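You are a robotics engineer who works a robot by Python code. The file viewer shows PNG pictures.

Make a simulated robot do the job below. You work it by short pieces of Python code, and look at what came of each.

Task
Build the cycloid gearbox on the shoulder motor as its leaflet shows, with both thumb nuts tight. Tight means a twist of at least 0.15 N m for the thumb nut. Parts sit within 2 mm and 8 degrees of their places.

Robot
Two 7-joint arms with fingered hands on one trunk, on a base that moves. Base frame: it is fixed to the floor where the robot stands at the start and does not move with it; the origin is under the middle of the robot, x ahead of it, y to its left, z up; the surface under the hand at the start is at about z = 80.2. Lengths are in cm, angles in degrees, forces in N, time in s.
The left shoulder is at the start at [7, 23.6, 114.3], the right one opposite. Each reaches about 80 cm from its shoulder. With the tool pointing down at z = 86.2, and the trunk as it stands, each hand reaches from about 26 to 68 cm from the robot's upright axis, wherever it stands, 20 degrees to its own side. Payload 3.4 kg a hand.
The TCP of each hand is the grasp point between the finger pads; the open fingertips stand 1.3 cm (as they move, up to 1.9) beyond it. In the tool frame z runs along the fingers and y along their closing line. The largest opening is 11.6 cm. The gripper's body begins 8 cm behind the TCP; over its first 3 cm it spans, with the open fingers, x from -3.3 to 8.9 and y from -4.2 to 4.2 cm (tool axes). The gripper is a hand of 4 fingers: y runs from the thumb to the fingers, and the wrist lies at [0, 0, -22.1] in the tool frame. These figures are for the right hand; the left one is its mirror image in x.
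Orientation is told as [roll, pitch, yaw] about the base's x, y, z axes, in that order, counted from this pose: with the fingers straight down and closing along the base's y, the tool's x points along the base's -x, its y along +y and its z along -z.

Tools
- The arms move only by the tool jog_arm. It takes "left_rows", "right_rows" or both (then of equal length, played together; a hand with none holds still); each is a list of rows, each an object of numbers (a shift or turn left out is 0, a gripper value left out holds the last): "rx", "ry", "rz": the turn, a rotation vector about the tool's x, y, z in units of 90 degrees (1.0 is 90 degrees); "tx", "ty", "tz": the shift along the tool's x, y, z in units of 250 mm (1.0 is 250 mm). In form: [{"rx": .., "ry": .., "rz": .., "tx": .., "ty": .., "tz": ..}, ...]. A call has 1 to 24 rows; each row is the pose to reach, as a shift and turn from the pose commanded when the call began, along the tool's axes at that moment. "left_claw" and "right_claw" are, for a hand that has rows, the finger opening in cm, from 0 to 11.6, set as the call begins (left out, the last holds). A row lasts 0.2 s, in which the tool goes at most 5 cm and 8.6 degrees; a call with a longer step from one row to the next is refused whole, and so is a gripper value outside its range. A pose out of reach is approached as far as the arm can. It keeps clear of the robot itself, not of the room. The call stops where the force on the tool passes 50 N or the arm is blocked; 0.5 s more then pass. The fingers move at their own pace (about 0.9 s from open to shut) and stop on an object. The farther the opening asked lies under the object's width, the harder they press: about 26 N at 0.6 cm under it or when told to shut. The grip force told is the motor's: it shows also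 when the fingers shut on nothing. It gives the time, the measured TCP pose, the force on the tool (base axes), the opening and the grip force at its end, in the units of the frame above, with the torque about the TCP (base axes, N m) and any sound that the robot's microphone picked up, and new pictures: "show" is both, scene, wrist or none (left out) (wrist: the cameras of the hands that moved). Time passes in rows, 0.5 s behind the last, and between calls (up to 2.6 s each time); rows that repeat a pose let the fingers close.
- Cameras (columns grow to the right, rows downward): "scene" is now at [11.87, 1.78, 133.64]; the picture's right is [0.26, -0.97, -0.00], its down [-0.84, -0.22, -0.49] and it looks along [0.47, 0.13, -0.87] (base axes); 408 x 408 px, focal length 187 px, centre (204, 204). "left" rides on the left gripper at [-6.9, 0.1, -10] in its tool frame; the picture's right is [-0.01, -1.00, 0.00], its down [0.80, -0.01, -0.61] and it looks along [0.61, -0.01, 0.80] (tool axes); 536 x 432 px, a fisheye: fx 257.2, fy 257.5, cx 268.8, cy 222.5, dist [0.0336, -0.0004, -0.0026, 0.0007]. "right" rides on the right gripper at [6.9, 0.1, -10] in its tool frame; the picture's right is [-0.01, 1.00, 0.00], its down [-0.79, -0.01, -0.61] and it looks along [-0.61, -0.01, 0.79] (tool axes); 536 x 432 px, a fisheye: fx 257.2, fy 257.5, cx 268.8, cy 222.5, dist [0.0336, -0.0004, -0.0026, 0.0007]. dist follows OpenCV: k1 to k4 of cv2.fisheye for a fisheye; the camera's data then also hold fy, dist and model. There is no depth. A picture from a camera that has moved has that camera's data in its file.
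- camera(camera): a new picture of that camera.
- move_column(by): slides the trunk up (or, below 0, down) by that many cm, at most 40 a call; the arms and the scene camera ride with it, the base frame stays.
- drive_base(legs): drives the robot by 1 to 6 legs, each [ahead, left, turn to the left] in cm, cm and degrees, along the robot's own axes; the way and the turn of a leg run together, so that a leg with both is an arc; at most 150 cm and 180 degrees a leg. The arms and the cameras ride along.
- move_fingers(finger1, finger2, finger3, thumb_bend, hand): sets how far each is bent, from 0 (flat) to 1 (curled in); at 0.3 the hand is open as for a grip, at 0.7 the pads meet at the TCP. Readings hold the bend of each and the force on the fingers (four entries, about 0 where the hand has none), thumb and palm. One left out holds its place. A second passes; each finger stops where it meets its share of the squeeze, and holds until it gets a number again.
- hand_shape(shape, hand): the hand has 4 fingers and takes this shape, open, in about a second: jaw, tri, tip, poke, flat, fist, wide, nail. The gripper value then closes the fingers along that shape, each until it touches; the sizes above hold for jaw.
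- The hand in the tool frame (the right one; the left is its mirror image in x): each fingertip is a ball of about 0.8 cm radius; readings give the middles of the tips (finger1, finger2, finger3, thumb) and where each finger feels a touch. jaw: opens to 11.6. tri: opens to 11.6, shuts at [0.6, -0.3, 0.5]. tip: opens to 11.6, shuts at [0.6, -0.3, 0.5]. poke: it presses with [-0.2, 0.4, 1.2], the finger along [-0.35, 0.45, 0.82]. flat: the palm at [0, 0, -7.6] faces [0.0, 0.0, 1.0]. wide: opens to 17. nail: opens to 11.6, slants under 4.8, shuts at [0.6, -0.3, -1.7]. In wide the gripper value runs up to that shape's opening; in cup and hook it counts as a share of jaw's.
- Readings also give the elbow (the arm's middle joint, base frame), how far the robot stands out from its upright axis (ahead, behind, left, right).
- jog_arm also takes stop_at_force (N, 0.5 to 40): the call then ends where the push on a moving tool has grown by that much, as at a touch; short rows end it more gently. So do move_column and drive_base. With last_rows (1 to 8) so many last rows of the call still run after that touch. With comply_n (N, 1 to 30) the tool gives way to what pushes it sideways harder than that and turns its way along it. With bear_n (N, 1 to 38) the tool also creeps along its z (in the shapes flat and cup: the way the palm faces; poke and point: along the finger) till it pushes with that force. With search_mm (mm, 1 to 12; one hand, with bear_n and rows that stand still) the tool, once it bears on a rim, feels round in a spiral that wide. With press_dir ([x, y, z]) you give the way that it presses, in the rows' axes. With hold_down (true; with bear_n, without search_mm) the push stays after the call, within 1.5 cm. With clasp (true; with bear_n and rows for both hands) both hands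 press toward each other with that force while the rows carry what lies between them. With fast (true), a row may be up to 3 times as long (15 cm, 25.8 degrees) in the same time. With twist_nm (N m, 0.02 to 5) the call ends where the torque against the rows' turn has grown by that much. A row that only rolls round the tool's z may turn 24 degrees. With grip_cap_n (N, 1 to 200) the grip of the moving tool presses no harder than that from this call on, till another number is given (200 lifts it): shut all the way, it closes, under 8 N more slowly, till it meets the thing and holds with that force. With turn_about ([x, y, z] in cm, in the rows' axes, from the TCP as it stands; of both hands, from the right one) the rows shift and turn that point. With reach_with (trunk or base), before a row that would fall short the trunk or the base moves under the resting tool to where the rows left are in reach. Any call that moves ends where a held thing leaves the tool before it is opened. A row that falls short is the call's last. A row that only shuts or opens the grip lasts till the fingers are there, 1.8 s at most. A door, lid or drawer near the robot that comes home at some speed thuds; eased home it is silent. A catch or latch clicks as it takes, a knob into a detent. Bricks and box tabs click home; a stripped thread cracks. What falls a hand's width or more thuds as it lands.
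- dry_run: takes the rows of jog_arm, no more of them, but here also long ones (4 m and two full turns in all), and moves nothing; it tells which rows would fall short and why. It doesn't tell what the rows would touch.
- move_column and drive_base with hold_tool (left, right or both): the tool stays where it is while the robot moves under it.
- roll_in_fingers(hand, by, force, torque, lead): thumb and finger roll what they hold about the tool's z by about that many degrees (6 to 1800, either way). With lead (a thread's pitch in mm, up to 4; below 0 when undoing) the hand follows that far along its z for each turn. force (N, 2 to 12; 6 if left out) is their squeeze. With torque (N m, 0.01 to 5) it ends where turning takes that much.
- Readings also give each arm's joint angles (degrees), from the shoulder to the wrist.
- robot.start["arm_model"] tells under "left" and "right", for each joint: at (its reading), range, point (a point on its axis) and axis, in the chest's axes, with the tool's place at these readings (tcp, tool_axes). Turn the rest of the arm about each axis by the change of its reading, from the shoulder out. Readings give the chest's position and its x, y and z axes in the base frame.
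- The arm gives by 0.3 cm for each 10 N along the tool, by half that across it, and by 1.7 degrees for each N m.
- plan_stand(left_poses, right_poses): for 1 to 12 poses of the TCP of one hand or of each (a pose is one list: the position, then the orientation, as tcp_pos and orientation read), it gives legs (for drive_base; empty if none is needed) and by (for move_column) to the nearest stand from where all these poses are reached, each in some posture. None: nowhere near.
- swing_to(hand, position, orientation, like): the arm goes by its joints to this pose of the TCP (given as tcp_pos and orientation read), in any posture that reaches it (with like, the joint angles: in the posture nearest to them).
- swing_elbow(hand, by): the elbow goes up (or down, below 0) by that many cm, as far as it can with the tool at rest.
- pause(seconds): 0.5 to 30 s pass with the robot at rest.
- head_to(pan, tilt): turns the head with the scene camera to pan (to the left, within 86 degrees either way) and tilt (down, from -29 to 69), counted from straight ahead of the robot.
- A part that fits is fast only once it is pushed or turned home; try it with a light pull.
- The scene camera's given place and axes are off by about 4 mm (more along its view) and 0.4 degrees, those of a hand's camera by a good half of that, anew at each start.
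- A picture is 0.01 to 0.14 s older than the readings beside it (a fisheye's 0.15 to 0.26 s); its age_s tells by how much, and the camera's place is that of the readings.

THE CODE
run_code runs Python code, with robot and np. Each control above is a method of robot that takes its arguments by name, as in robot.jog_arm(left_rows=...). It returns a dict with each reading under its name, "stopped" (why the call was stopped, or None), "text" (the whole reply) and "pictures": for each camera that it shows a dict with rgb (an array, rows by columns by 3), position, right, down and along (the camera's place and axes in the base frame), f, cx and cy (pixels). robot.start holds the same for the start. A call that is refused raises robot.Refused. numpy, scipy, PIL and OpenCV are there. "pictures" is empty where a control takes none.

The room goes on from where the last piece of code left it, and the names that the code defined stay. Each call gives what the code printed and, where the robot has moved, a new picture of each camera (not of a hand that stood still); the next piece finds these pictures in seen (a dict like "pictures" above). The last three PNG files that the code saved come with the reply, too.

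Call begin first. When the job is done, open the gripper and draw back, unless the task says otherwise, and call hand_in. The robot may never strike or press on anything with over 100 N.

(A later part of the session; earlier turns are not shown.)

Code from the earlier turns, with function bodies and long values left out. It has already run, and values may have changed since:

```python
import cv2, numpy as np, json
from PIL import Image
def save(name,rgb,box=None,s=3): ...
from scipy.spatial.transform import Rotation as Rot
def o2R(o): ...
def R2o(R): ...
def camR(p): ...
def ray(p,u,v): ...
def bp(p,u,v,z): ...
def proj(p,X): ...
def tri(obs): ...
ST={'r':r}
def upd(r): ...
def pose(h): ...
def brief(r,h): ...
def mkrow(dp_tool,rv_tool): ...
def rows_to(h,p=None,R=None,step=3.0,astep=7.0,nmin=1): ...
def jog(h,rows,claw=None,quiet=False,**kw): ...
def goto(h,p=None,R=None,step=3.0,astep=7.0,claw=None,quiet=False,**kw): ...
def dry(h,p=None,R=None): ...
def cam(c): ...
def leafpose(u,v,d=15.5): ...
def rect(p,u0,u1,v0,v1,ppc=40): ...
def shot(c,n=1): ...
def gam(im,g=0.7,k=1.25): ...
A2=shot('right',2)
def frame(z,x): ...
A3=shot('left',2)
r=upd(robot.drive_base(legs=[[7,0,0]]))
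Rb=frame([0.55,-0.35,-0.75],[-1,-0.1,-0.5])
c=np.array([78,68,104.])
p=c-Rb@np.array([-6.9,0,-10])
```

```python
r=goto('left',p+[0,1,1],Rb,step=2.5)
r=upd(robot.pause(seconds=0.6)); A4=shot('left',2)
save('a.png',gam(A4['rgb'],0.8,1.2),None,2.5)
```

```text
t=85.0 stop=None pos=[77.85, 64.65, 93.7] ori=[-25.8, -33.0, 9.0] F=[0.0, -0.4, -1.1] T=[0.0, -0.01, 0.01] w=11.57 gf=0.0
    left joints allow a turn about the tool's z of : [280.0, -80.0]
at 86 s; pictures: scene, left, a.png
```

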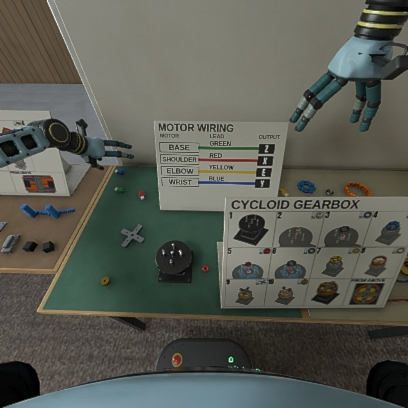

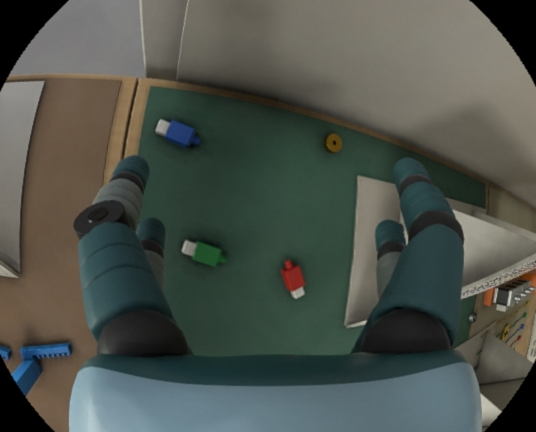

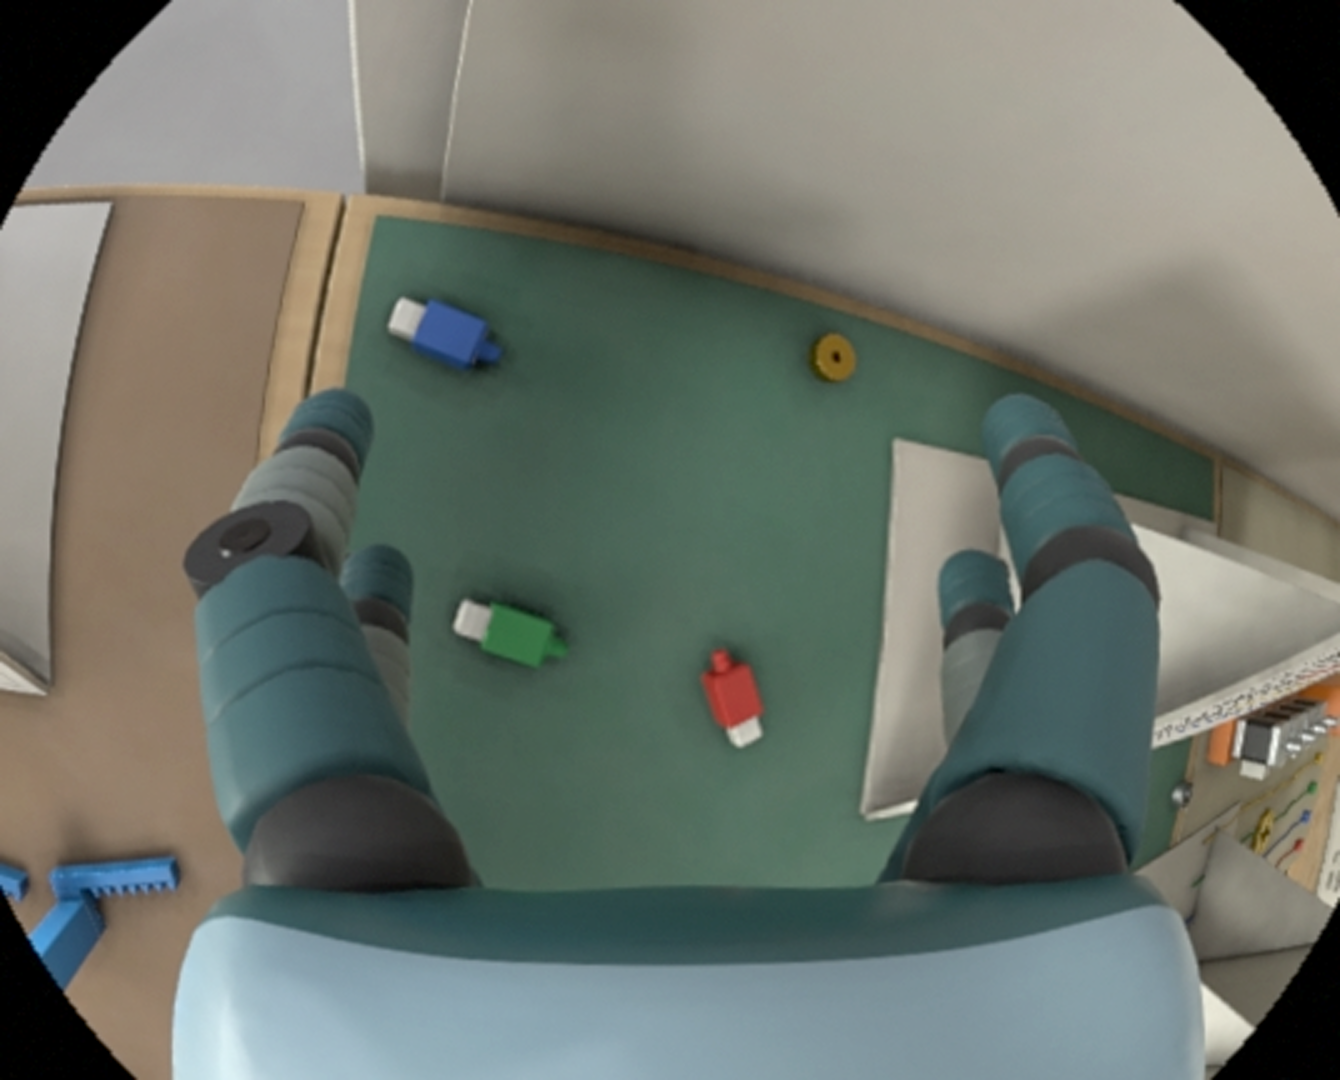

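```python
print('nut2',bp(A4,334,143,81.0))
for u,v in [(150,79),(240,92),(340,118),(486,183),(358,176),(345,326)]: print(u,v,bp(A4,u,v,80.2))
r=goto('left',[60,68,102],[0,0,-8],quiet=True)
r=goto('left',[46,62,104],[0,0,-8],quiet=True)
r=upd(robot.drive_base(legs=[[-7,0,0]])); print(r['robot x, y, heading'])
sc=r['pictures']['scene']; print('leg',bp(sc,143,316,0))
r=goto('left',[37,50,101],[0,0,-8]); r=upd(robot.pause(seconds=0.8)); print(r['text'])
M1=shot('left',3)
save('a.png',gam(M1['rgb'],0.8,1.2),(160,0,420,200),5)
```

```text
nut2 [84.94 50.82 81.  ]
150 79 [92.08 70.93 80.2 ]
240 92 [90.63 61.53 80.2 ]
340 118 [88.53 48.75 80.2 ]
486 183 [80.07  3.52 80.2 ]
358 176 [81.08 46.89 80.2 ]
345 326 [61.9  50.12 80.2 ]
[-2.66, 42.95, -7.9]
leg [36.93 76.31  0.  ]
t=92.8 stop=None pos=[36.9, 49.99, 101.24] ori=[0.5, 0.2, -7.8] F=[0.2, 0.7, -0.5] T=[0.0, 0.03, -0.02] w=11.57 gf=0.0
    left joints allow a turn about the tool's z of : [340.0, -30.0]
t: 93.6
left_tcp_pos: [36.92, 49.99, 101.24]
left_orientation: [0.2, 0.2, -7.7]
left_wrist_force: [-0.5, -0.1, 0.8]
left_mean force: [-0.32, -0.5, -0.33]
left_torque: [-0.02, 0.02, 0.03]
left_grip_width: 11.57
left_gripper_force: 0.0
left_shape: jaw
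left_bend: [0.3, 0.3, 0.3, 0.3]
left_finger forces: [0.0, 0.1, 0.0, 0.0, 0.0, 0.0]
left_fingertips: [[-1.9, 6.57, 0.54], [1.81, 6.62, 0.51], [1.9, -6.64, 0.51], [-1.94, -6.57, 0.52]]
left_joint angles: [129.7, 40.1, -114.6, 119.1, 117.5, -79.2, 159.8]
left_elbow: [27.89, 78.64, 127.58]
right_tcp_pos: [45.46, 9.82, 115.86]
right_orientation: [0.1, 0.0, -7.8]
right_wrist_force: [-0.6, -0.2, -0.2]
right_mean force: [0.01, -0.27, -0.12]
right_torque: [0.0, 0.0, -0.03]
right_grip_width: 11.6
right_gripper_force: 0.1
right_shape: jaw
right_bend: [0.3, 0.3, 0.3, 0.3]
right_finger forces: [0.0, 0.0, 0.0, 0.0, 0.0, 0.0]
right_fingertips: [[1.84, 6.63, 0.49], [-1.92, 6.67, 0.49], [-1.85, -6.67, 0.44], [1.97, -6.57, 0.48]]
right_joint angles: [126.4, 39.2, -104.0, 69.5, 113.1, -108.3, -59.4]
right_elbow: [17.69, 1.27, 127.42]
trunk travel left (down, up): [-65.0, 29.0]
robot x, y, heading: [-2.66, 42.95, -7.9]
stands out: [56.9, 26.3, 46.2, 45.7]
chest position: [-2.2, 43.29, 114.29]
chest axes: [[0.9905, -0.1374, -0.0028], [0.1374, 0.9905, 0.0003], [0.0027, -0.0006, 1.0]]
head pan, tilt: [-0.1, 50.0]
at 94 s; pictures: scene, right, left, a.png
```

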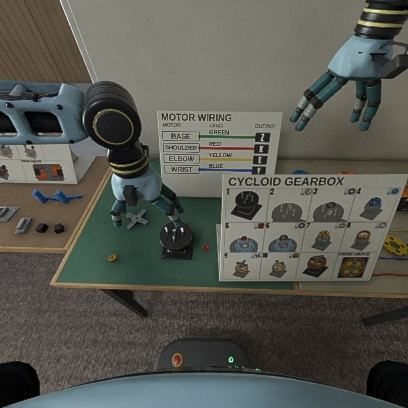

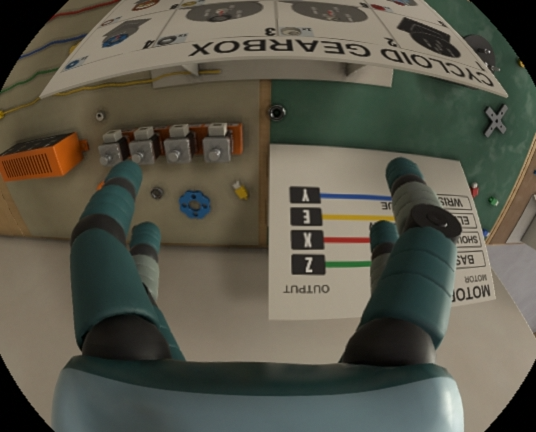

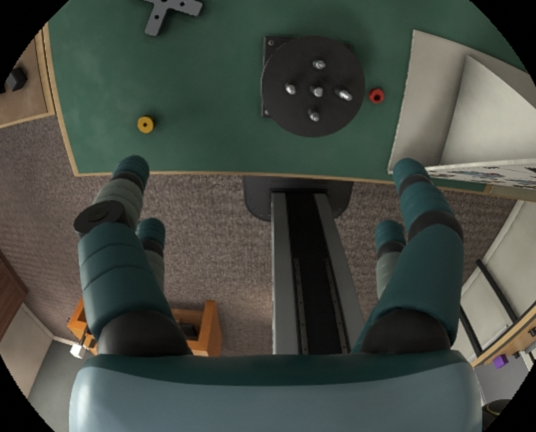

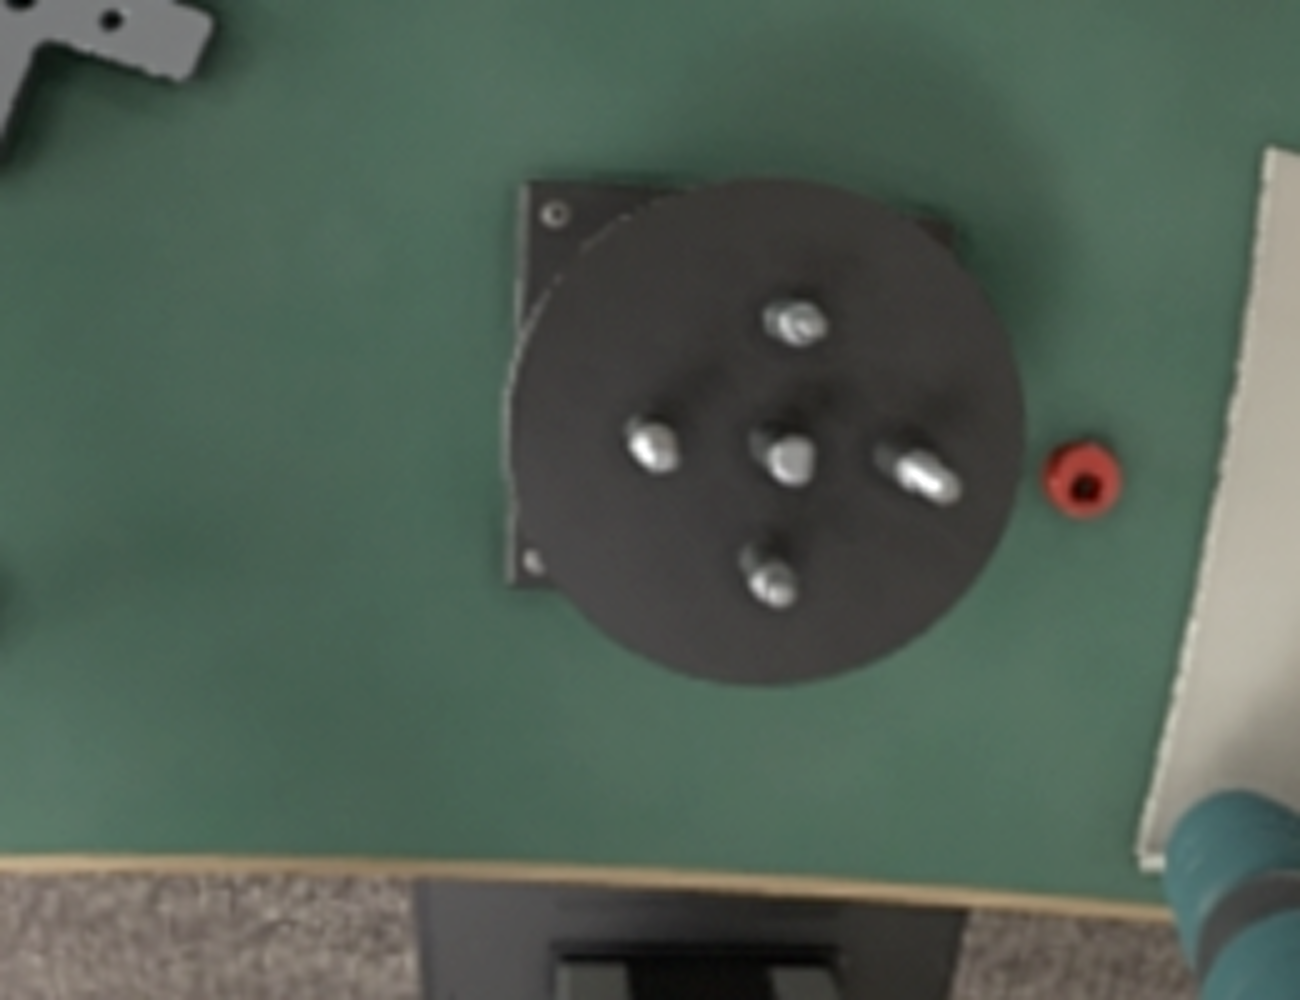

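```python
def settle(s=0.8):
    return upd(robot.pause(seconds=s))
def snap(h,n=2,s=0.8):
    r=settle(s); p=shot(h,n); p['tcp']=np.array(r[h+'_tcp_pos']); p['ori']=np.array(r[h+'_orientation']); p['tips']=np.array(r[h+'_fingertips']); p['w']=r[h+'_grip_width']; p['hand']=h; return p
def yawto(h,p,yaw_from,yaw,**kw):
    # turn in parts so that the direction is kept
    n=int(np.ceil(abs(yaw-yaw_from)/150)) or 1
    p0=pose(h)[0]
    for i in range(n):
        r=goto(h,p0+(np.array(p)-p0)*(i+1)/n,[0,0,yaw_from+(yaw-yaw_from)*(i+1)/n],quiet=True,**kw)
    return r
CX=np.array([52.4,59.8,80.7]); CL=[]
goto('left',[48,60,98],[0,0,-8],quiet=True)
y0=-8
for yaw,z,off in [(20,88,0),(-25,93,3),(-70,86,-1),(-115,92,-3),(-160,87,2),(-205,93,0),(-250,86,0),(-280,90,-3),(-180,96,4),(-90,96,0)]:
    R=o2R([0,0,yaw]); p=CX+R@np.array([off,0,0]); p[2]=z
    r=yawto('left',p,y0,yaw); y0=yaw
    CL.append(snap('left'))
    print(yaw,CL[-1]['tcp']-p,CL[-1]['ori'],ST['r']['left_joint angles'])
def crop(p,X,half=60,s=3):
    u,v=proj(p,X); M=np.array([[s,0,s*(half-u)],[0,s,s*(half-v)]],float)
    return cv2.warpAffine(p['rgb'],M,(int(2*half*s),int(2*half*s)),flags=cv2.INTER_CUBIC)
def sheet(ims,nc):
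    ims=list(ims)
    while len(ims)%nc: ims.append(np.zeros_like(ims[0]))
    return np.vstack([np.hstack(ims[i:i+nc]) for i in range(0,len(ims),nc)])
Image.fromarray(sheet([crop(p,CX,75,2) for p in CL],4)).save('a.png')
```

```text
20 [ 0.02 -0.1   0.26] [-0.3  0.  20. ] [112.0, 41.4, -127.4, 89.8, 107.6, -68.1, 157.6]
-25 [-0.11  0.21 -0.24] [  0.1  -0.1 -24.8] [114.7, 50.5, -120.2, 99.0, 103.6, -77.4, 116.0]
-70 [-0.06  0.17  0.24] [  0.   -0.1 -70.1] [101.6, 42.4, -117.3, 87.6, 99.8, -71.0, 69.4]
-115 [ 0.15 -0.08 -0.18] [  -0.2   -0.1 -115.1] [107.3, 42.8, -113.9, 92.2, 102.4, -77.8, 28.3]
-160 [ 0.11 -0.14  0.11] [  -0.1    0.4 -160.1] [99.8, 43.4, -113.1, 83.9, 98.7, -74.3, -24.2]
-205 [-0.11  0.18 -0.11] [  0.   -0.1 155.3] [105.7, 46.9, -110.1, 90.9, 100.6, -81.4, -65.6]
-250 [ 0.09 -0.17 -0.16] [  0.4  -0.3 109.9] [97.4, 45.0, -111.1, 88.5, 95.9, -74.6, -110.6]
-280 [ 0.1  -0.    0.15] [-0.5  0.2 79.9] [100.7, 50.7, -108.3, 89.9, 96.7, -79.5, -144.6]
-180 [-0.17 -0.05 -0.09] [  -0.1    0.  -180. ] [106.6, 40.2, -109.0, 77.1, 104.0, -85.0, -47.9]
-90 [0.05 0.05 0.27] [  0.    0.  -89.9] [114.8, 44.8, -117.0, 89.7, 107.5, -81.3, 47.4]
at 124 s; pictures: scene, left, a.png
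```

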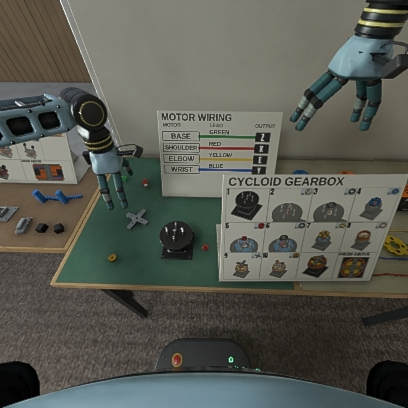

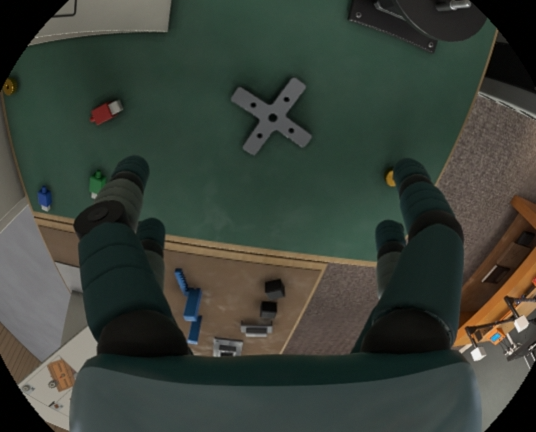

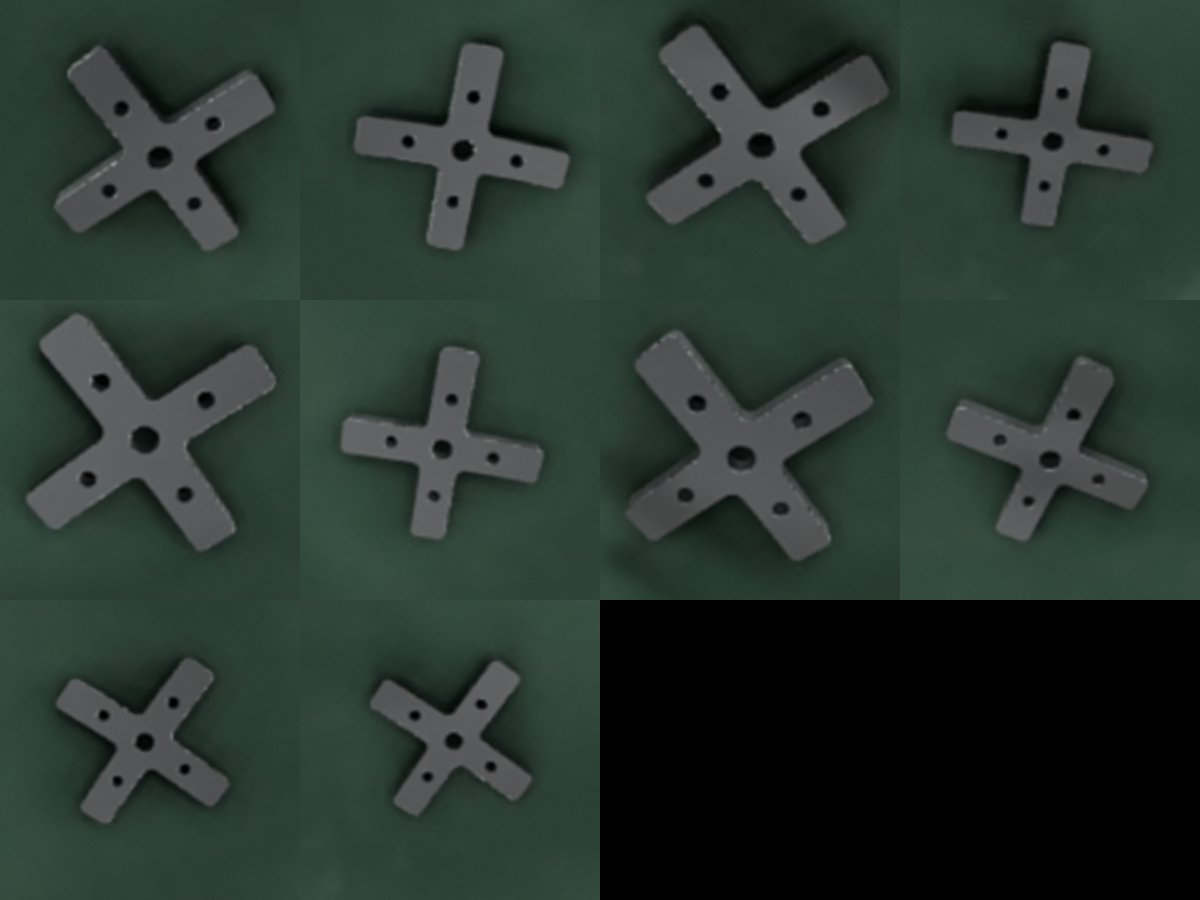

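```python
from scipy.optimize import least_squares
from scipy import ndimage as ndi
def mount(p):
    R=o2R(p['ori']); return R.T@(np.array(p['position'])-p['tcp']), R.T@camR(p)
ms=[mount(p) for p in CL]
print(np.mean([m[0] for m in ms],0),np.std([m[0] for m in ms],0)*100)
Mm=Rot.from_matrix([m[1] for m in ms]).mean(); print([np.degrees((Mm.inv()*Rot.from_matrix(m[1])).as_rotvec()) for m in ms])
def darkblob(p,uv,rad):
    g=p['rgb'].astype(float)[...,[0,2]].mean(-1)
    u,v=uv
    for it in range(6):
        U,V=np.meshgrid(np.arange(-rad*1.7,rad*1.7+.01,0.25),np.arange(-rad*1.7,rad*1.7+.01,0.25)); rr=np.hypot(U,V)
        G=ndi.map_coordinates(g,[V+v,U+u],order=1)
        bg=np.median(G[(rr>rad*1.35)&(rr<rad*1.7)]); lo=G[rr<rad*1.3].min()
        w=np.clip((bg-G)/(bg-lo)-0.2,0,0.35)*(rr<rad*1.5)
        u+=(w*U).sum()/w.sum(); v+=(w*V).sum()/w.sum()
    return np.array([u,v])
def findcross(p,CX,ang,zr=2.15):
    d=np.linalg.norm(CX-p['position']); k=257/d
    c=darkblob(p,darkblob(p,proj(p,CX),0.75*k),0.42*k); C=bp(p,*c,CX[2]); out=[c]
    for i in range(4):
        a=np.radians(ang+90*i); X=C+zr*np.array([np.cos(a),np.sin(a),0]); out.append(darkblob(p,proj(p,X),0.28*257/np.linalg.norm(X-p['position'])))
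    return np.array(out)
p=CL[1]; u,v=proj(p,CX); c=bp(p,u-75+163/2,v-75+150/2,80.7); h=bp(p,u-75+174/2,v-75+97/2,80.7); angc=np.degrees(np.arctan2(*(h-c)[[1,0]])); print(c,h,angc,np.linalg.norm(h-c))
OL=[findcross(p,CX,angc) for p in CL]
def corr(p,x):
    q=dict(p); R=camR(p); q['position']=np.array(p['position'])+R@x[:3]; R2=R@Rot.from_rotvec(np.radians(x[3:6])).as_matrix(); q['right'],q['down'],q['along']=R2.T; return q
def crosspts(y): return np.array([y[:3]]+[y[:3]+y[4]*np.array([np.cos(np.radians(y[3]+90*i)),np.sin(np.radians(y[3]+90*i)),0]) for i in range(4)])
def res(x,C,O):
    P=crosspts(x[6:]); return np.concatenate([(proj(corr(p,x),P)-o).ravel() for p,o in zip(C,O)]+[x[:3]/0.25*0.5,x[3:6]/0.25*0.5])
s=least_squares(res,np.r_[np.zeros(6),CX,angc,2.15],args=(CL,OL)); np.set_printoptions(precision=3)
print(s.x); rr=s.fun[:-6].reshape(-1,5,2); print(rr.mean(1).T, rr.std(1).T)
print(np.sqrt(np.diag(np.linalg.inv(s.jac.T@s.jac)))*1.0)
```

```text
[-6.92  0.08 -9.95] [ 6.39  9.08 11.22]
[array([ 0.03,  0.01, -0.08]), array([-0.11, -0.03,  0.07]), array([ 0.07,  0.11, -0.01]), array([-0.07,  0.06, -0.13]), array([ 0.06, -0.12, -0.07]), array([ 0.05,  0.01, -0.  ]), array([-0.09,  0.17,  0.12]), array([ 0.01, -0.13, -0.04]), array([ 0.03, -0.05, -0.02]), array([ 0.02, -0.05,  0.15])]
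[52.18 59.3  80.7 ] [54.07 57.99 80.7 ] -34.79056734804924 2.300504610017511
[ -0.064   0.134  -0.005  -0.22    0.048  -0.118  52.2    59.456  81.236 -34.198   2.259]
[[-0.085 -0.42   0.298 -0.155 -0.326  0.038  0.573 -0.845 -0.234  1.148]
 [ 0.416 -0.867 -0.404  0.363  0.147 -0.394  0.196 -0.288  0.46   0.41 ]] [[0.124 0.076 0.06  0.072 0.096 0.138 0.053 0.153 0.142 0.101]
 [0.096 0.079 0.074 0.091 0.132 0.109 0.221 0.041 0.141 0.082]]
[0.068 0.31  0.394 0.193 0.227 0.221 0.012 0.012 0.506 0.413 0.018]
at 124 s; pictures: none, as the robot has not moved
```

```python
XL=s.x[:6].copy(); CRS=s.x[6:].copy()
for i in range(3):
    r=settle(0.5); q=robot.camera(camera='left'); print(r['left_tcp_pos'],r['left_orientation'],q['pictures']['left']['position'],q['pictures']['left']['along'],[k for k in q if k not in('pictures','text')])
print([ (m[0]).round(2).tolist() for m in ms])
for i in range(6):
    r=jog('left',[mkrow([0.3*(-1)**i,0,0],[0,0,0])],quiet=True); a=np.array(r['left_tcp_pos'])
    p=snap('left',1); o=findcross(p,CRS[:3],CRS[3],2.25)
    print(a,p['tcp'],p['ori'],mount(p)[0],o.mean(0),(proj(corr(p,XL),crosspts(CRS))-o).mean(0))
```

```text
[52.45, 59.85, 96.27] [0.0, 0.0, -89.9] [ 52.64  52.98 105.97] [-0.005  0.607 -0.795] ['stopped', 'taken']
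[52.45, 59.85, 96.27] [0.0, 0.0, -89.9] [ 52.64  52.98 105.97] [-0.005  0.607 -0.795] ['stopped', 'taken']
[52.45, 59.85, 96.27] [0.0, 0.0, -89.9] [ 52.64  52.98 105.97] [-0.005  0.607 -0.795] ['stopped', 'taken']
[[-7.0, 0.05, -9.95], [-6.98, 0.17, -10.12], [-6.93, 0.21, -9.89], [-6.89, 0.08, -9.88], [-6.87, -0.03, -10.04], [-6.87, 0.09, -9.97], [-7.02, 0.15, -10.04], [-6.98, 0.0, -10.03], [-6.82, -0.07, -9.9], [-6.87, 0.19, -9.7]]
[52.36 60.25 95.99] [52.38 60.24 96.03] [  0.    0.  -89.9] [ -6.98    0.178 -10.08 ] [271.978 113.828] [0.15  0.587]
[52.24 59.87 96.11] [52.25 59.87 96.1 ] [  0.    0.  -89.9] [ -6.84    0.188 -10.01 ] [271.884 116.898] [-0.831 -0.032]
[52.48 60.2  96.06] [52.48 60.19 96.06] [  0.    0.  -89.9] [ -6.82    0.158 -10.01 ] [272.605 113.879] [ 0.441 -0.31 ]
[52.42 59.91 96.06] [52.42 59.92 96.06] [  0.    0.  -89.9] [ -6.87    0.118 -10.01 ] [272.192 116.819] [-0.401 -0.24 ]
[52.49 60.05 96.11] [52.49 60.05 96.1 ] [  0.    0.  -89.9] [ -6.78    0.108 -10.01 ] [272.89  114.011] [-0.186  0.748]
[52.41 59.82 96.21] [52.4  59.83 96.21] [  0.    0.  -89.9] [-6.94   0.148 -9.96 ] [272.526 117.027] [-0.098  1.338]
at 134 s; pictures: scene
```

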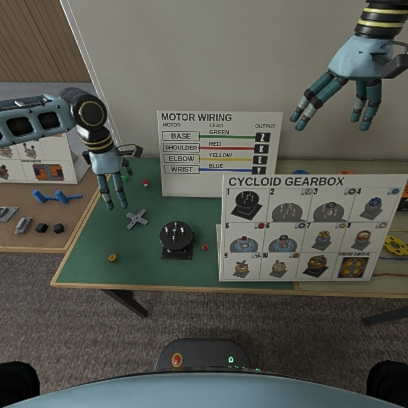

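```python
KF={}
def kreset(h,r=None):
    r=r or ST['r']; KF[h]=dict(p=np.array(r[h+'_tcp_pos'],float),R=o2R(r[h+'_orientation']),vp=0.08**2,vr=0.13**2)
def kfuse(h,r):
    k=KF[h]; p=np.array(r[h+'_tcp_pos'],float); R=o2R(r[h+'_orientation'])
    e=p-k['p']; w=Rot.from_matrix(k['R'].T@R).as_rotvec()
    if np.linalg.norm(e)>0.55 or np.degrees(np.linalg.norm(w))>1.5: kreset(h,r); return
    g=k['vp']/(k['vp']+0.08**2); k['p']=k['p']+g*e; k['vp']*=1-g
    g=k['vr']/(k['vr']+0.13**2); k['R']=k['R']@Rot.from_rotvec(g*w).as_matrix(); k['vr']*=1-g
def pose(h): return KF[h]['p'].copy(),KF[h]['R'].copy()
def brief(r,h):
    print(f"t={r['t']} stop={r['stopped']} pos={r[h+'_tcp_pos']} ori={r[h+'_orientation']} F={r[h+'_wrist_force']} T={r[h+'_torque']} w={r[h+'_grip_width']} gf={r[h+'_gripper_force']}")
    known=set(robot.start.keys())
    for k in r:
        if k not in known and 'joints allow' not in k and ('right' if h=='left' else 'left') not in k: print('   ',k,':',r[k])
def jog(h,rows,claw=None,quiet=False,fuse=True,**kw):
    a={h+'_rows':rows}
    if claw is not None: a[h+'_claw']=claw
    r=upd(robot.jog_arm(**a,**kw)); k=KF[h]
    short=any('out of reach' in x for x in r)
    if r['stopped'] or short or any(x in kw for x in('bear_n','comply_n','turn_about','reach_with')): kreset(h,r)
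    else:
        l=rows[-1]; d=np.array([l.get(x,0) for x in('tx','ty','tz')])*25; w=np.array([l.get(x,0) for x in('rx','ry','rz')])*np.pi/2
        k['p']=k['p']+k['R']@d; k['R']=k['R']@Rot.from_rotvec(w).as_matrix()
        k['vp']+=0.015**2+(0.004*np.linalg.norm(d))**2+(0.05*np.linalg.norm(w))**2; k['vr']+=0.02**2+(0.003*np.linalg.norm(d))**2+(0.1*np.linalg.norm(w))**2
        if fuse: kfuse(h,r)
    if not quiet or r['stopped'] or short: brief(r,h)
    r['short']=short
    return r
def goto(h,p=None,R=None,step=3.0,astep=7.0,claw=None,quiet=False,**kw):
    if R is not None and np.shape(R)==(3,): R=o2R(R)
    for it in range(6):
        rows=rows_to(h,p,R,step,astep)
        last=len(rows)<=24
        r=jog(h,rows[:24],claw,quiet=(quiet or not last),**kw)
        if r['short'] or r['stopped']:
            if 'stop_at_force' not in kw and 'twist_nm' not in kw: raise RuntimeError('move fell short or stopped')
            break
        if last: break
    return r
def move(h,d,**kw): return goto(h,pose(h)[0]+np.array(d,float),**kw)
def both_reset(r):
    upd(r); kreset('left'); kreset('right'); return r
def drive(legs,**kw):
    r=both_reset(robot.drive_base(legs=legs,**kw)); print('base',r['robot x, y, heading'],r['stopped']); return r
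def drive_to(x,y,hd,**kw):
    X,Y,H=ST['r']['robot x, y, heading']; c,s_=np.cos(np.radians(H)),np.sin(np.radians(H)); dx,dy=x-X,y-Y
    legs=[[c*dx+s_*dy,-s_*dx+c*dy,0]]
    if abs(hd-H)>0.8: legs.append([0,0,hd-H])
    return drive(legs,**kw)
XC={'left':XL,'right':np.zeros(6)}
def snap(h,n=2,s=0.6,raw=False):
    r=settle(s); p=shot(h,n); p['tcp']=np.array(r[h+'_tcp_pos']); p['ori']=np.array(r[h+'_orientation']); p['tips']=np.array(r[h+'_fingertips']); p['w']=r[h+'_grip_width']; p['hand']=h; p['kp'],p['kR']=pose(h)
    return p if raw else corr(p,XC[h])
kreset('left');kreset('right')
yawto('left',[46,70,104],-90,-60)
HS={}
for shp in ['nail','tip','tri']:
    r=upd(robot.hand_shape(shape=shp,hand='right'))
    for w in [6,4.5,3,1.6]:
        r=jog('right',[mkrow([0,0,0],[0,0,0])]*3,claw=w,quiet=True); settle(0.5); r=ST['r']
        print(shp,w,r['right_grip_width'],r['right_fingertips'])
        HS[(shp,w)]=shot('right',1)
Image.fromarray(sheet([HS[(s_,w)]['rgb'][60:380,100:436] for s_ in ['nail','tip','tri'] for w in [6,4.5,3,1.6]],4)).save('a.png')
```

```text
nail 6 6.01 [[1.9, 3.82, -0.58], [-1.89, 3.78, -0.6], [-1.94, -3.85, -0.57], [1.9, -3.83, -0.62]]
nail 4.5 4.5 [[1.93, 2.85, -1.37], [-1.95, 2.82, -1.36], [-1.87, -2.82, -1.43], [1.88, -2.78, -1.38]]
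nail 3 3.0 [[1.86, 2.36, -1.65], [-1.87, 2.32, -1.75], [-1.88, -2.35, -1.72], [1.98, -2.24, -1.7]]
nail 1.6 1.58 [[1.9, 1.61, -1.74], [-1.86, 1.65, -1.82], [-1.86, -1.52, -1.82], [1.94, -1.66, -1.69]]
tip 6 5.92 [[1.86, 3.86, 0.5], [-1.87, 3.75, 0.51], [-1.94, -3.82, 0.54], [1.95, -3.91, 0.49]]
tip 4.5 4.52 [[1.82, 3.02, 0.38], [-1.85, 3.0, 0.36], [-1.87, -3.01, 0.39], [1.88, -3.04, 0.53]]
tip 3 2.94 [[1.91, 2.28, 0.53], [-1.87, 2.33, 0.53], [-1.96, -2.28, 0.5], [1.85, -2.3, 0.47]]
tip 1.6 1.6 [[1.98, 1.62, 0.5], [-1.9, 1.56, 0.46], [-1.86, -1.57, 0.55], [1.85, -1.64, 0.38]]
tri 6 5.92 [[1.91, 3.73, 0.47], [-1.91, 3.84, 0.45], [-1.9, -3.8, 0.5], [1.92, -3.83, 0.51]]
tri 4.5 4.49 [[1.96, 3.12, 0.45], [-1.88, 3.11, 0.54], [-1.93, -3.08, 0.53], [1.95, -2.97, 0.43]]
tri 3 3.04 [[1.88, 2.29, 0.35], [-1.92, 2.38, 0.27], [-1.8, -2.3, 0.37], [1.89, -2.35, 0.48]]
tri 1.6 1.65 [[1.92, 1.56, 0.5], [-1.9, 1.65, 0.46], [-1.88, -1.61, 0.39], [1.85, -1.59, 0.5]]
at 162 s; pictures: scene, right, left, a.png
```

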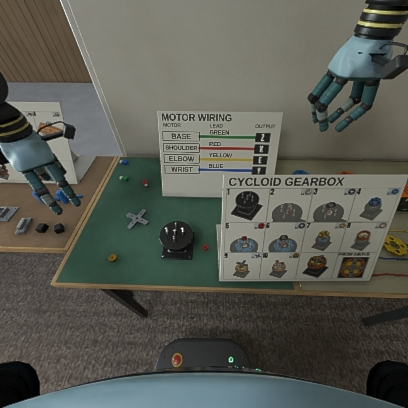

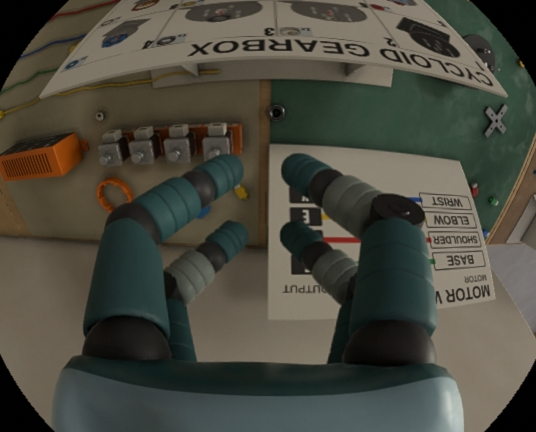

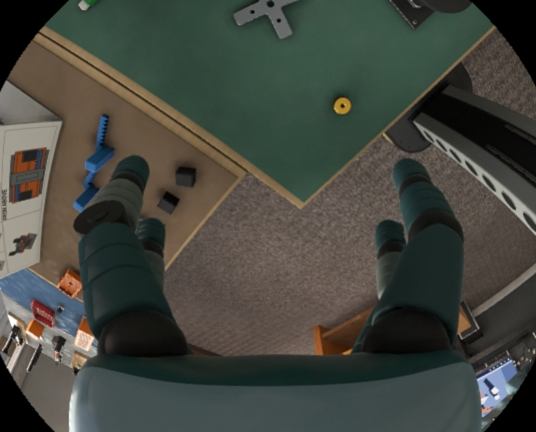

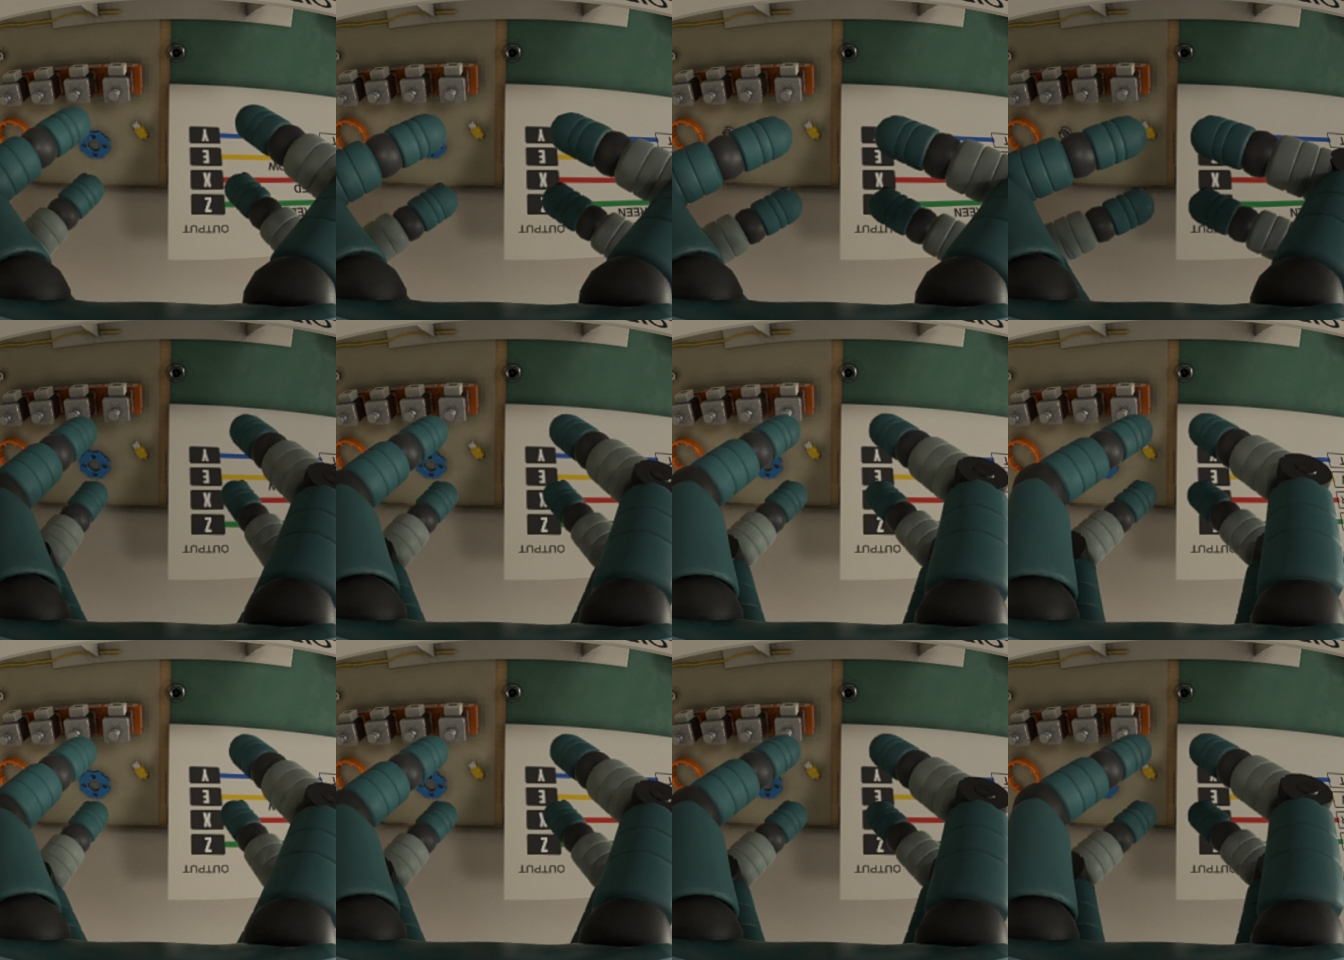

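```python
r=upd(robot.hand_shape(shape='jaw',hand='right'))
goto('left',[36,74,112],[0,0,-60],quiet=True)
goto('right',[38,18,116],[0,0,-8],quiet=True)
drive_to(-1,68,-8)
print(pose('left')[0],pose('right')[0])
goto('right',[48,56,112],[0,0,-8],quiet=True)
CRr=[]; y0=-8; CX=CRS[:3].copy()
for yaw,z,off in [(40,96,0),(70,87,2),(-10,92,-3),(-55,86,1),(-100,92,3),(-145,87,-2),(-190,93,0),(-230,86,0),(-180,96,-4),(-80,96,0)]:
    R=o2R([0,0,yaw]); p=CX+R@np.array([off,0,0]); p[2]=z
    r=yawto('right',p,y0,yaw); y0=yaw
    CRr.append(snap('right',raw=True)); q=CRr[-1]
    print(yaw,q['tcp']-p,q['ori'],ST['r']['right_joint angles'])
OR=[findcross(p,CX,CRS[3],2.25) for p in CRr]
s=least_squares(res,np.r_[np.zeros(6),CRS],args=(CRr,OR)); print(s.x); rr=s.fun[:-6].reshape(-1,5,2); print(rr.mean(1).T, rr.std(1).T)
```

```text
base [-1.2, 68.19, -7.7] None
[ 37.63  98.4  111.9 ] [ 39.72  42.75 116.22]
40 [-0.26  -0.056 -0.26 ] [ 0.   0.2 39.8] [103.2, 7.9, -103.9, 65.7, 106.8, -84.7, -82.2]
70 [ 0.244  0.223 -0.07 ] [ 0.3 -0.3 69.9] [94.4, 10.7, -106.9, 68.1, 100.6, -76.5, -112.3]
-10 [ 0.095 -0.185  0.19 ] [ -0.1   0.  -10. ] [98.8, 2.1, -107.2, 52.0, 107.2, -82.4, -40.4]
-55 [ 0.173  0.105 -0.04 ] [ -0.1   0.  -54.9] [98.0, 4.2, -114.9, 64.5, 108.4, -72.0, 12.7]
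-100 [-0.001 -0.061  0.15 ] [  -0.2   -0.1 -100. ] [102.4, 0.0, -112.2, 58.6, 112.5, -78.3, 56.1]
-145 [ 0.148  0.071 -0.16 ] [   0.2    0.3 -144.8] [101.7, 8.4, -118.7, 72.2, 110.3, -68.4, 104.0]
-190 [ 0.02  -0.076 -0.15 ] [ -0.2   0.1 169.8] [108.6, 4.6, -119.7, 66.4, 119.3, -73.3, 144.8]
-230 [ 0.07  -0.046  0.1  ] [  0.   -0.7 130.8] [111.9, -8.0, -145.5, 63.0, 145.8, -57.3, 172.9]
-180 [-0.28   0.074 -0.09 ] [  0.    0.3 179.6] [121.9, 6.2, -126.8, 80.9, 129.3, -67.7, 138.7]
-80 [-0.08   0.024 -0.02 ] [ -0.4  -0.3 -80.1] [108.9, 5.3, -113.7, 64.7, 116.6, -79.9, 35.2]
[  0.214   0.276  -0.121   0.098   0.276  -0.073  52.211  59.453  81.515 -34.17    2.259]
[[-0.244  0.309  0.468  0.388 -1.494 -1.16   0.85   0.447 -0.641  1.119]
 [ 0.299 -0.585  0.148  0.94  -0.033  0.024 -1.022 -0.184  0.246  0.149]] [[0.098 0.123 0.099 0.125 0.099 0.132 0.117 0.148 0.159 0.067]
 [0.079 0.135 0.053 0.092 0.139 0.121 0.125 0.137 0.117 0.103]]
at 198 s; pictures: scene, right, left
```

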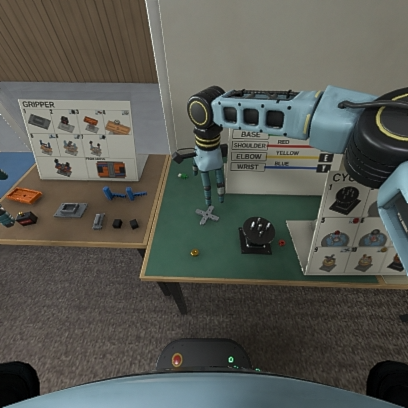

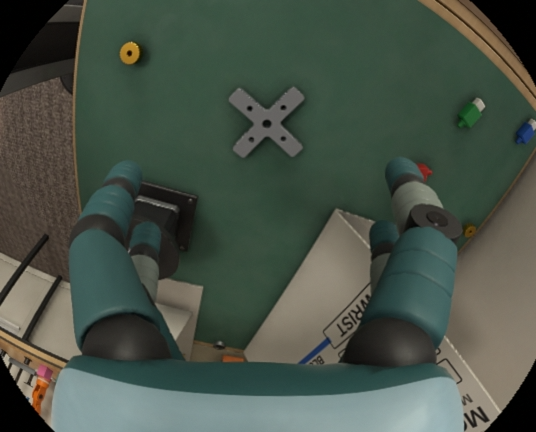

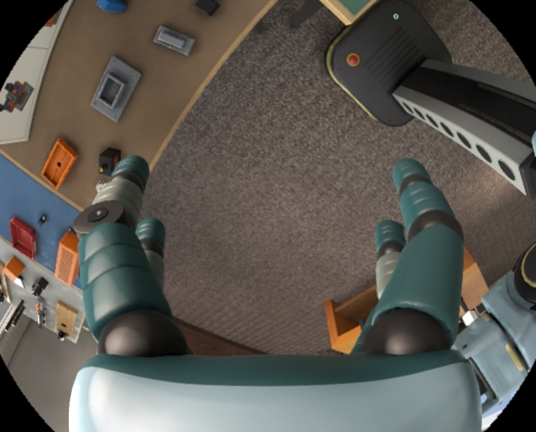

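```python
XC['right']=s.x[:6].copy()
drive_to(-3,60,-8)
MC=np.array([39.6,46.5,86.0]); MV=[]; y0=-80
goto('right',[42,48,99],[0,0,-80],quiet=True)
for yaw,z,off in [(-53,91,4),(37,91,3),(-8,90,6.9),(-98,89,0),(-143,91,3),(-188,92,-1),(-53,89,-1)]:
    R=o2R([0,0,yaw]); p=MC-R@np.array([off,0,0]); p[2]=z
    move('right',[0,0,max(0,93-pose('right')[0][2])+0.01],quiet=True)
    r=yawto('right',[p[0],p[1],93],y0,yaw); y0=yaw
    goto('right',p,quiet=True)
    MV.append(snap('right',3)); q=MV[-1]
    print(yaw,q['tcp']-p,q['ori'],ST['r']['right_joint angles'],ST['r']['right_elbow'])
move('right',[0,0,6],quiet=True)
Image.fromarray(gam(sheet([crop(p,MC+[0,0,1],100,2.5) for p in MV[:6]],3))).save('a.png')
```

```text
base [-2.89, 59.73, -7.7] None
-53 [-0.087 -0.025  0.02 ] [ -0.4   0.  -53. ] [110.5, 29.3, -117.1, 99.8, 105.6, -71.4, 18.8] [23.33, 21.04, 122.38]
37 [-0.106  0.035  0.01 ] [ 0.   0.2 37.2] [104.5, 23.2, -109.0, 96.5, 102.1, -75.8, -65.5] [25.0, 23.47, 120.53]
-8 [0.077 0.09  0.15 ] [ 0.3 -0.1 -8. ] [104.0, 21.4, -112.7, 85.2, 105.0, -73.7, -30.8] [25.57, 24.42, 119.94]
-98 [ 0.06  0.15 -0.01] [  0.   -0.1 -98.1] [113.6, 23.3, -122.7, 103.8, 107.4, -64.1, 70.5] [24.08, 23.48, 123.53]
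-143 [ 0.056 -0.045 -0.16 ] [   0.     0.  -143.1] [121.5, 27.3, -127.0, 111.7, 110.6, -61.8, 115.3] [21.47, 21.77, 126.52]
-188 [-0.11   0.119  0.13 ] [  0.1  -0.2 171.9] [123.5, 18.9, -129.7, 101.6, 120.0, -60.5, 153.5] [22.69, 25.12, 127.96]
-53 [ 0.032 -0.039 -0.09 ] [ -0.1  -0.1 -53.1] [109.9, 24.7, -118.1, 104.8, 103.5, -67.2, 28.3] [24.3, 22.57, 122.16]
at 234 s; pictures: scene, right, left, a.png
```

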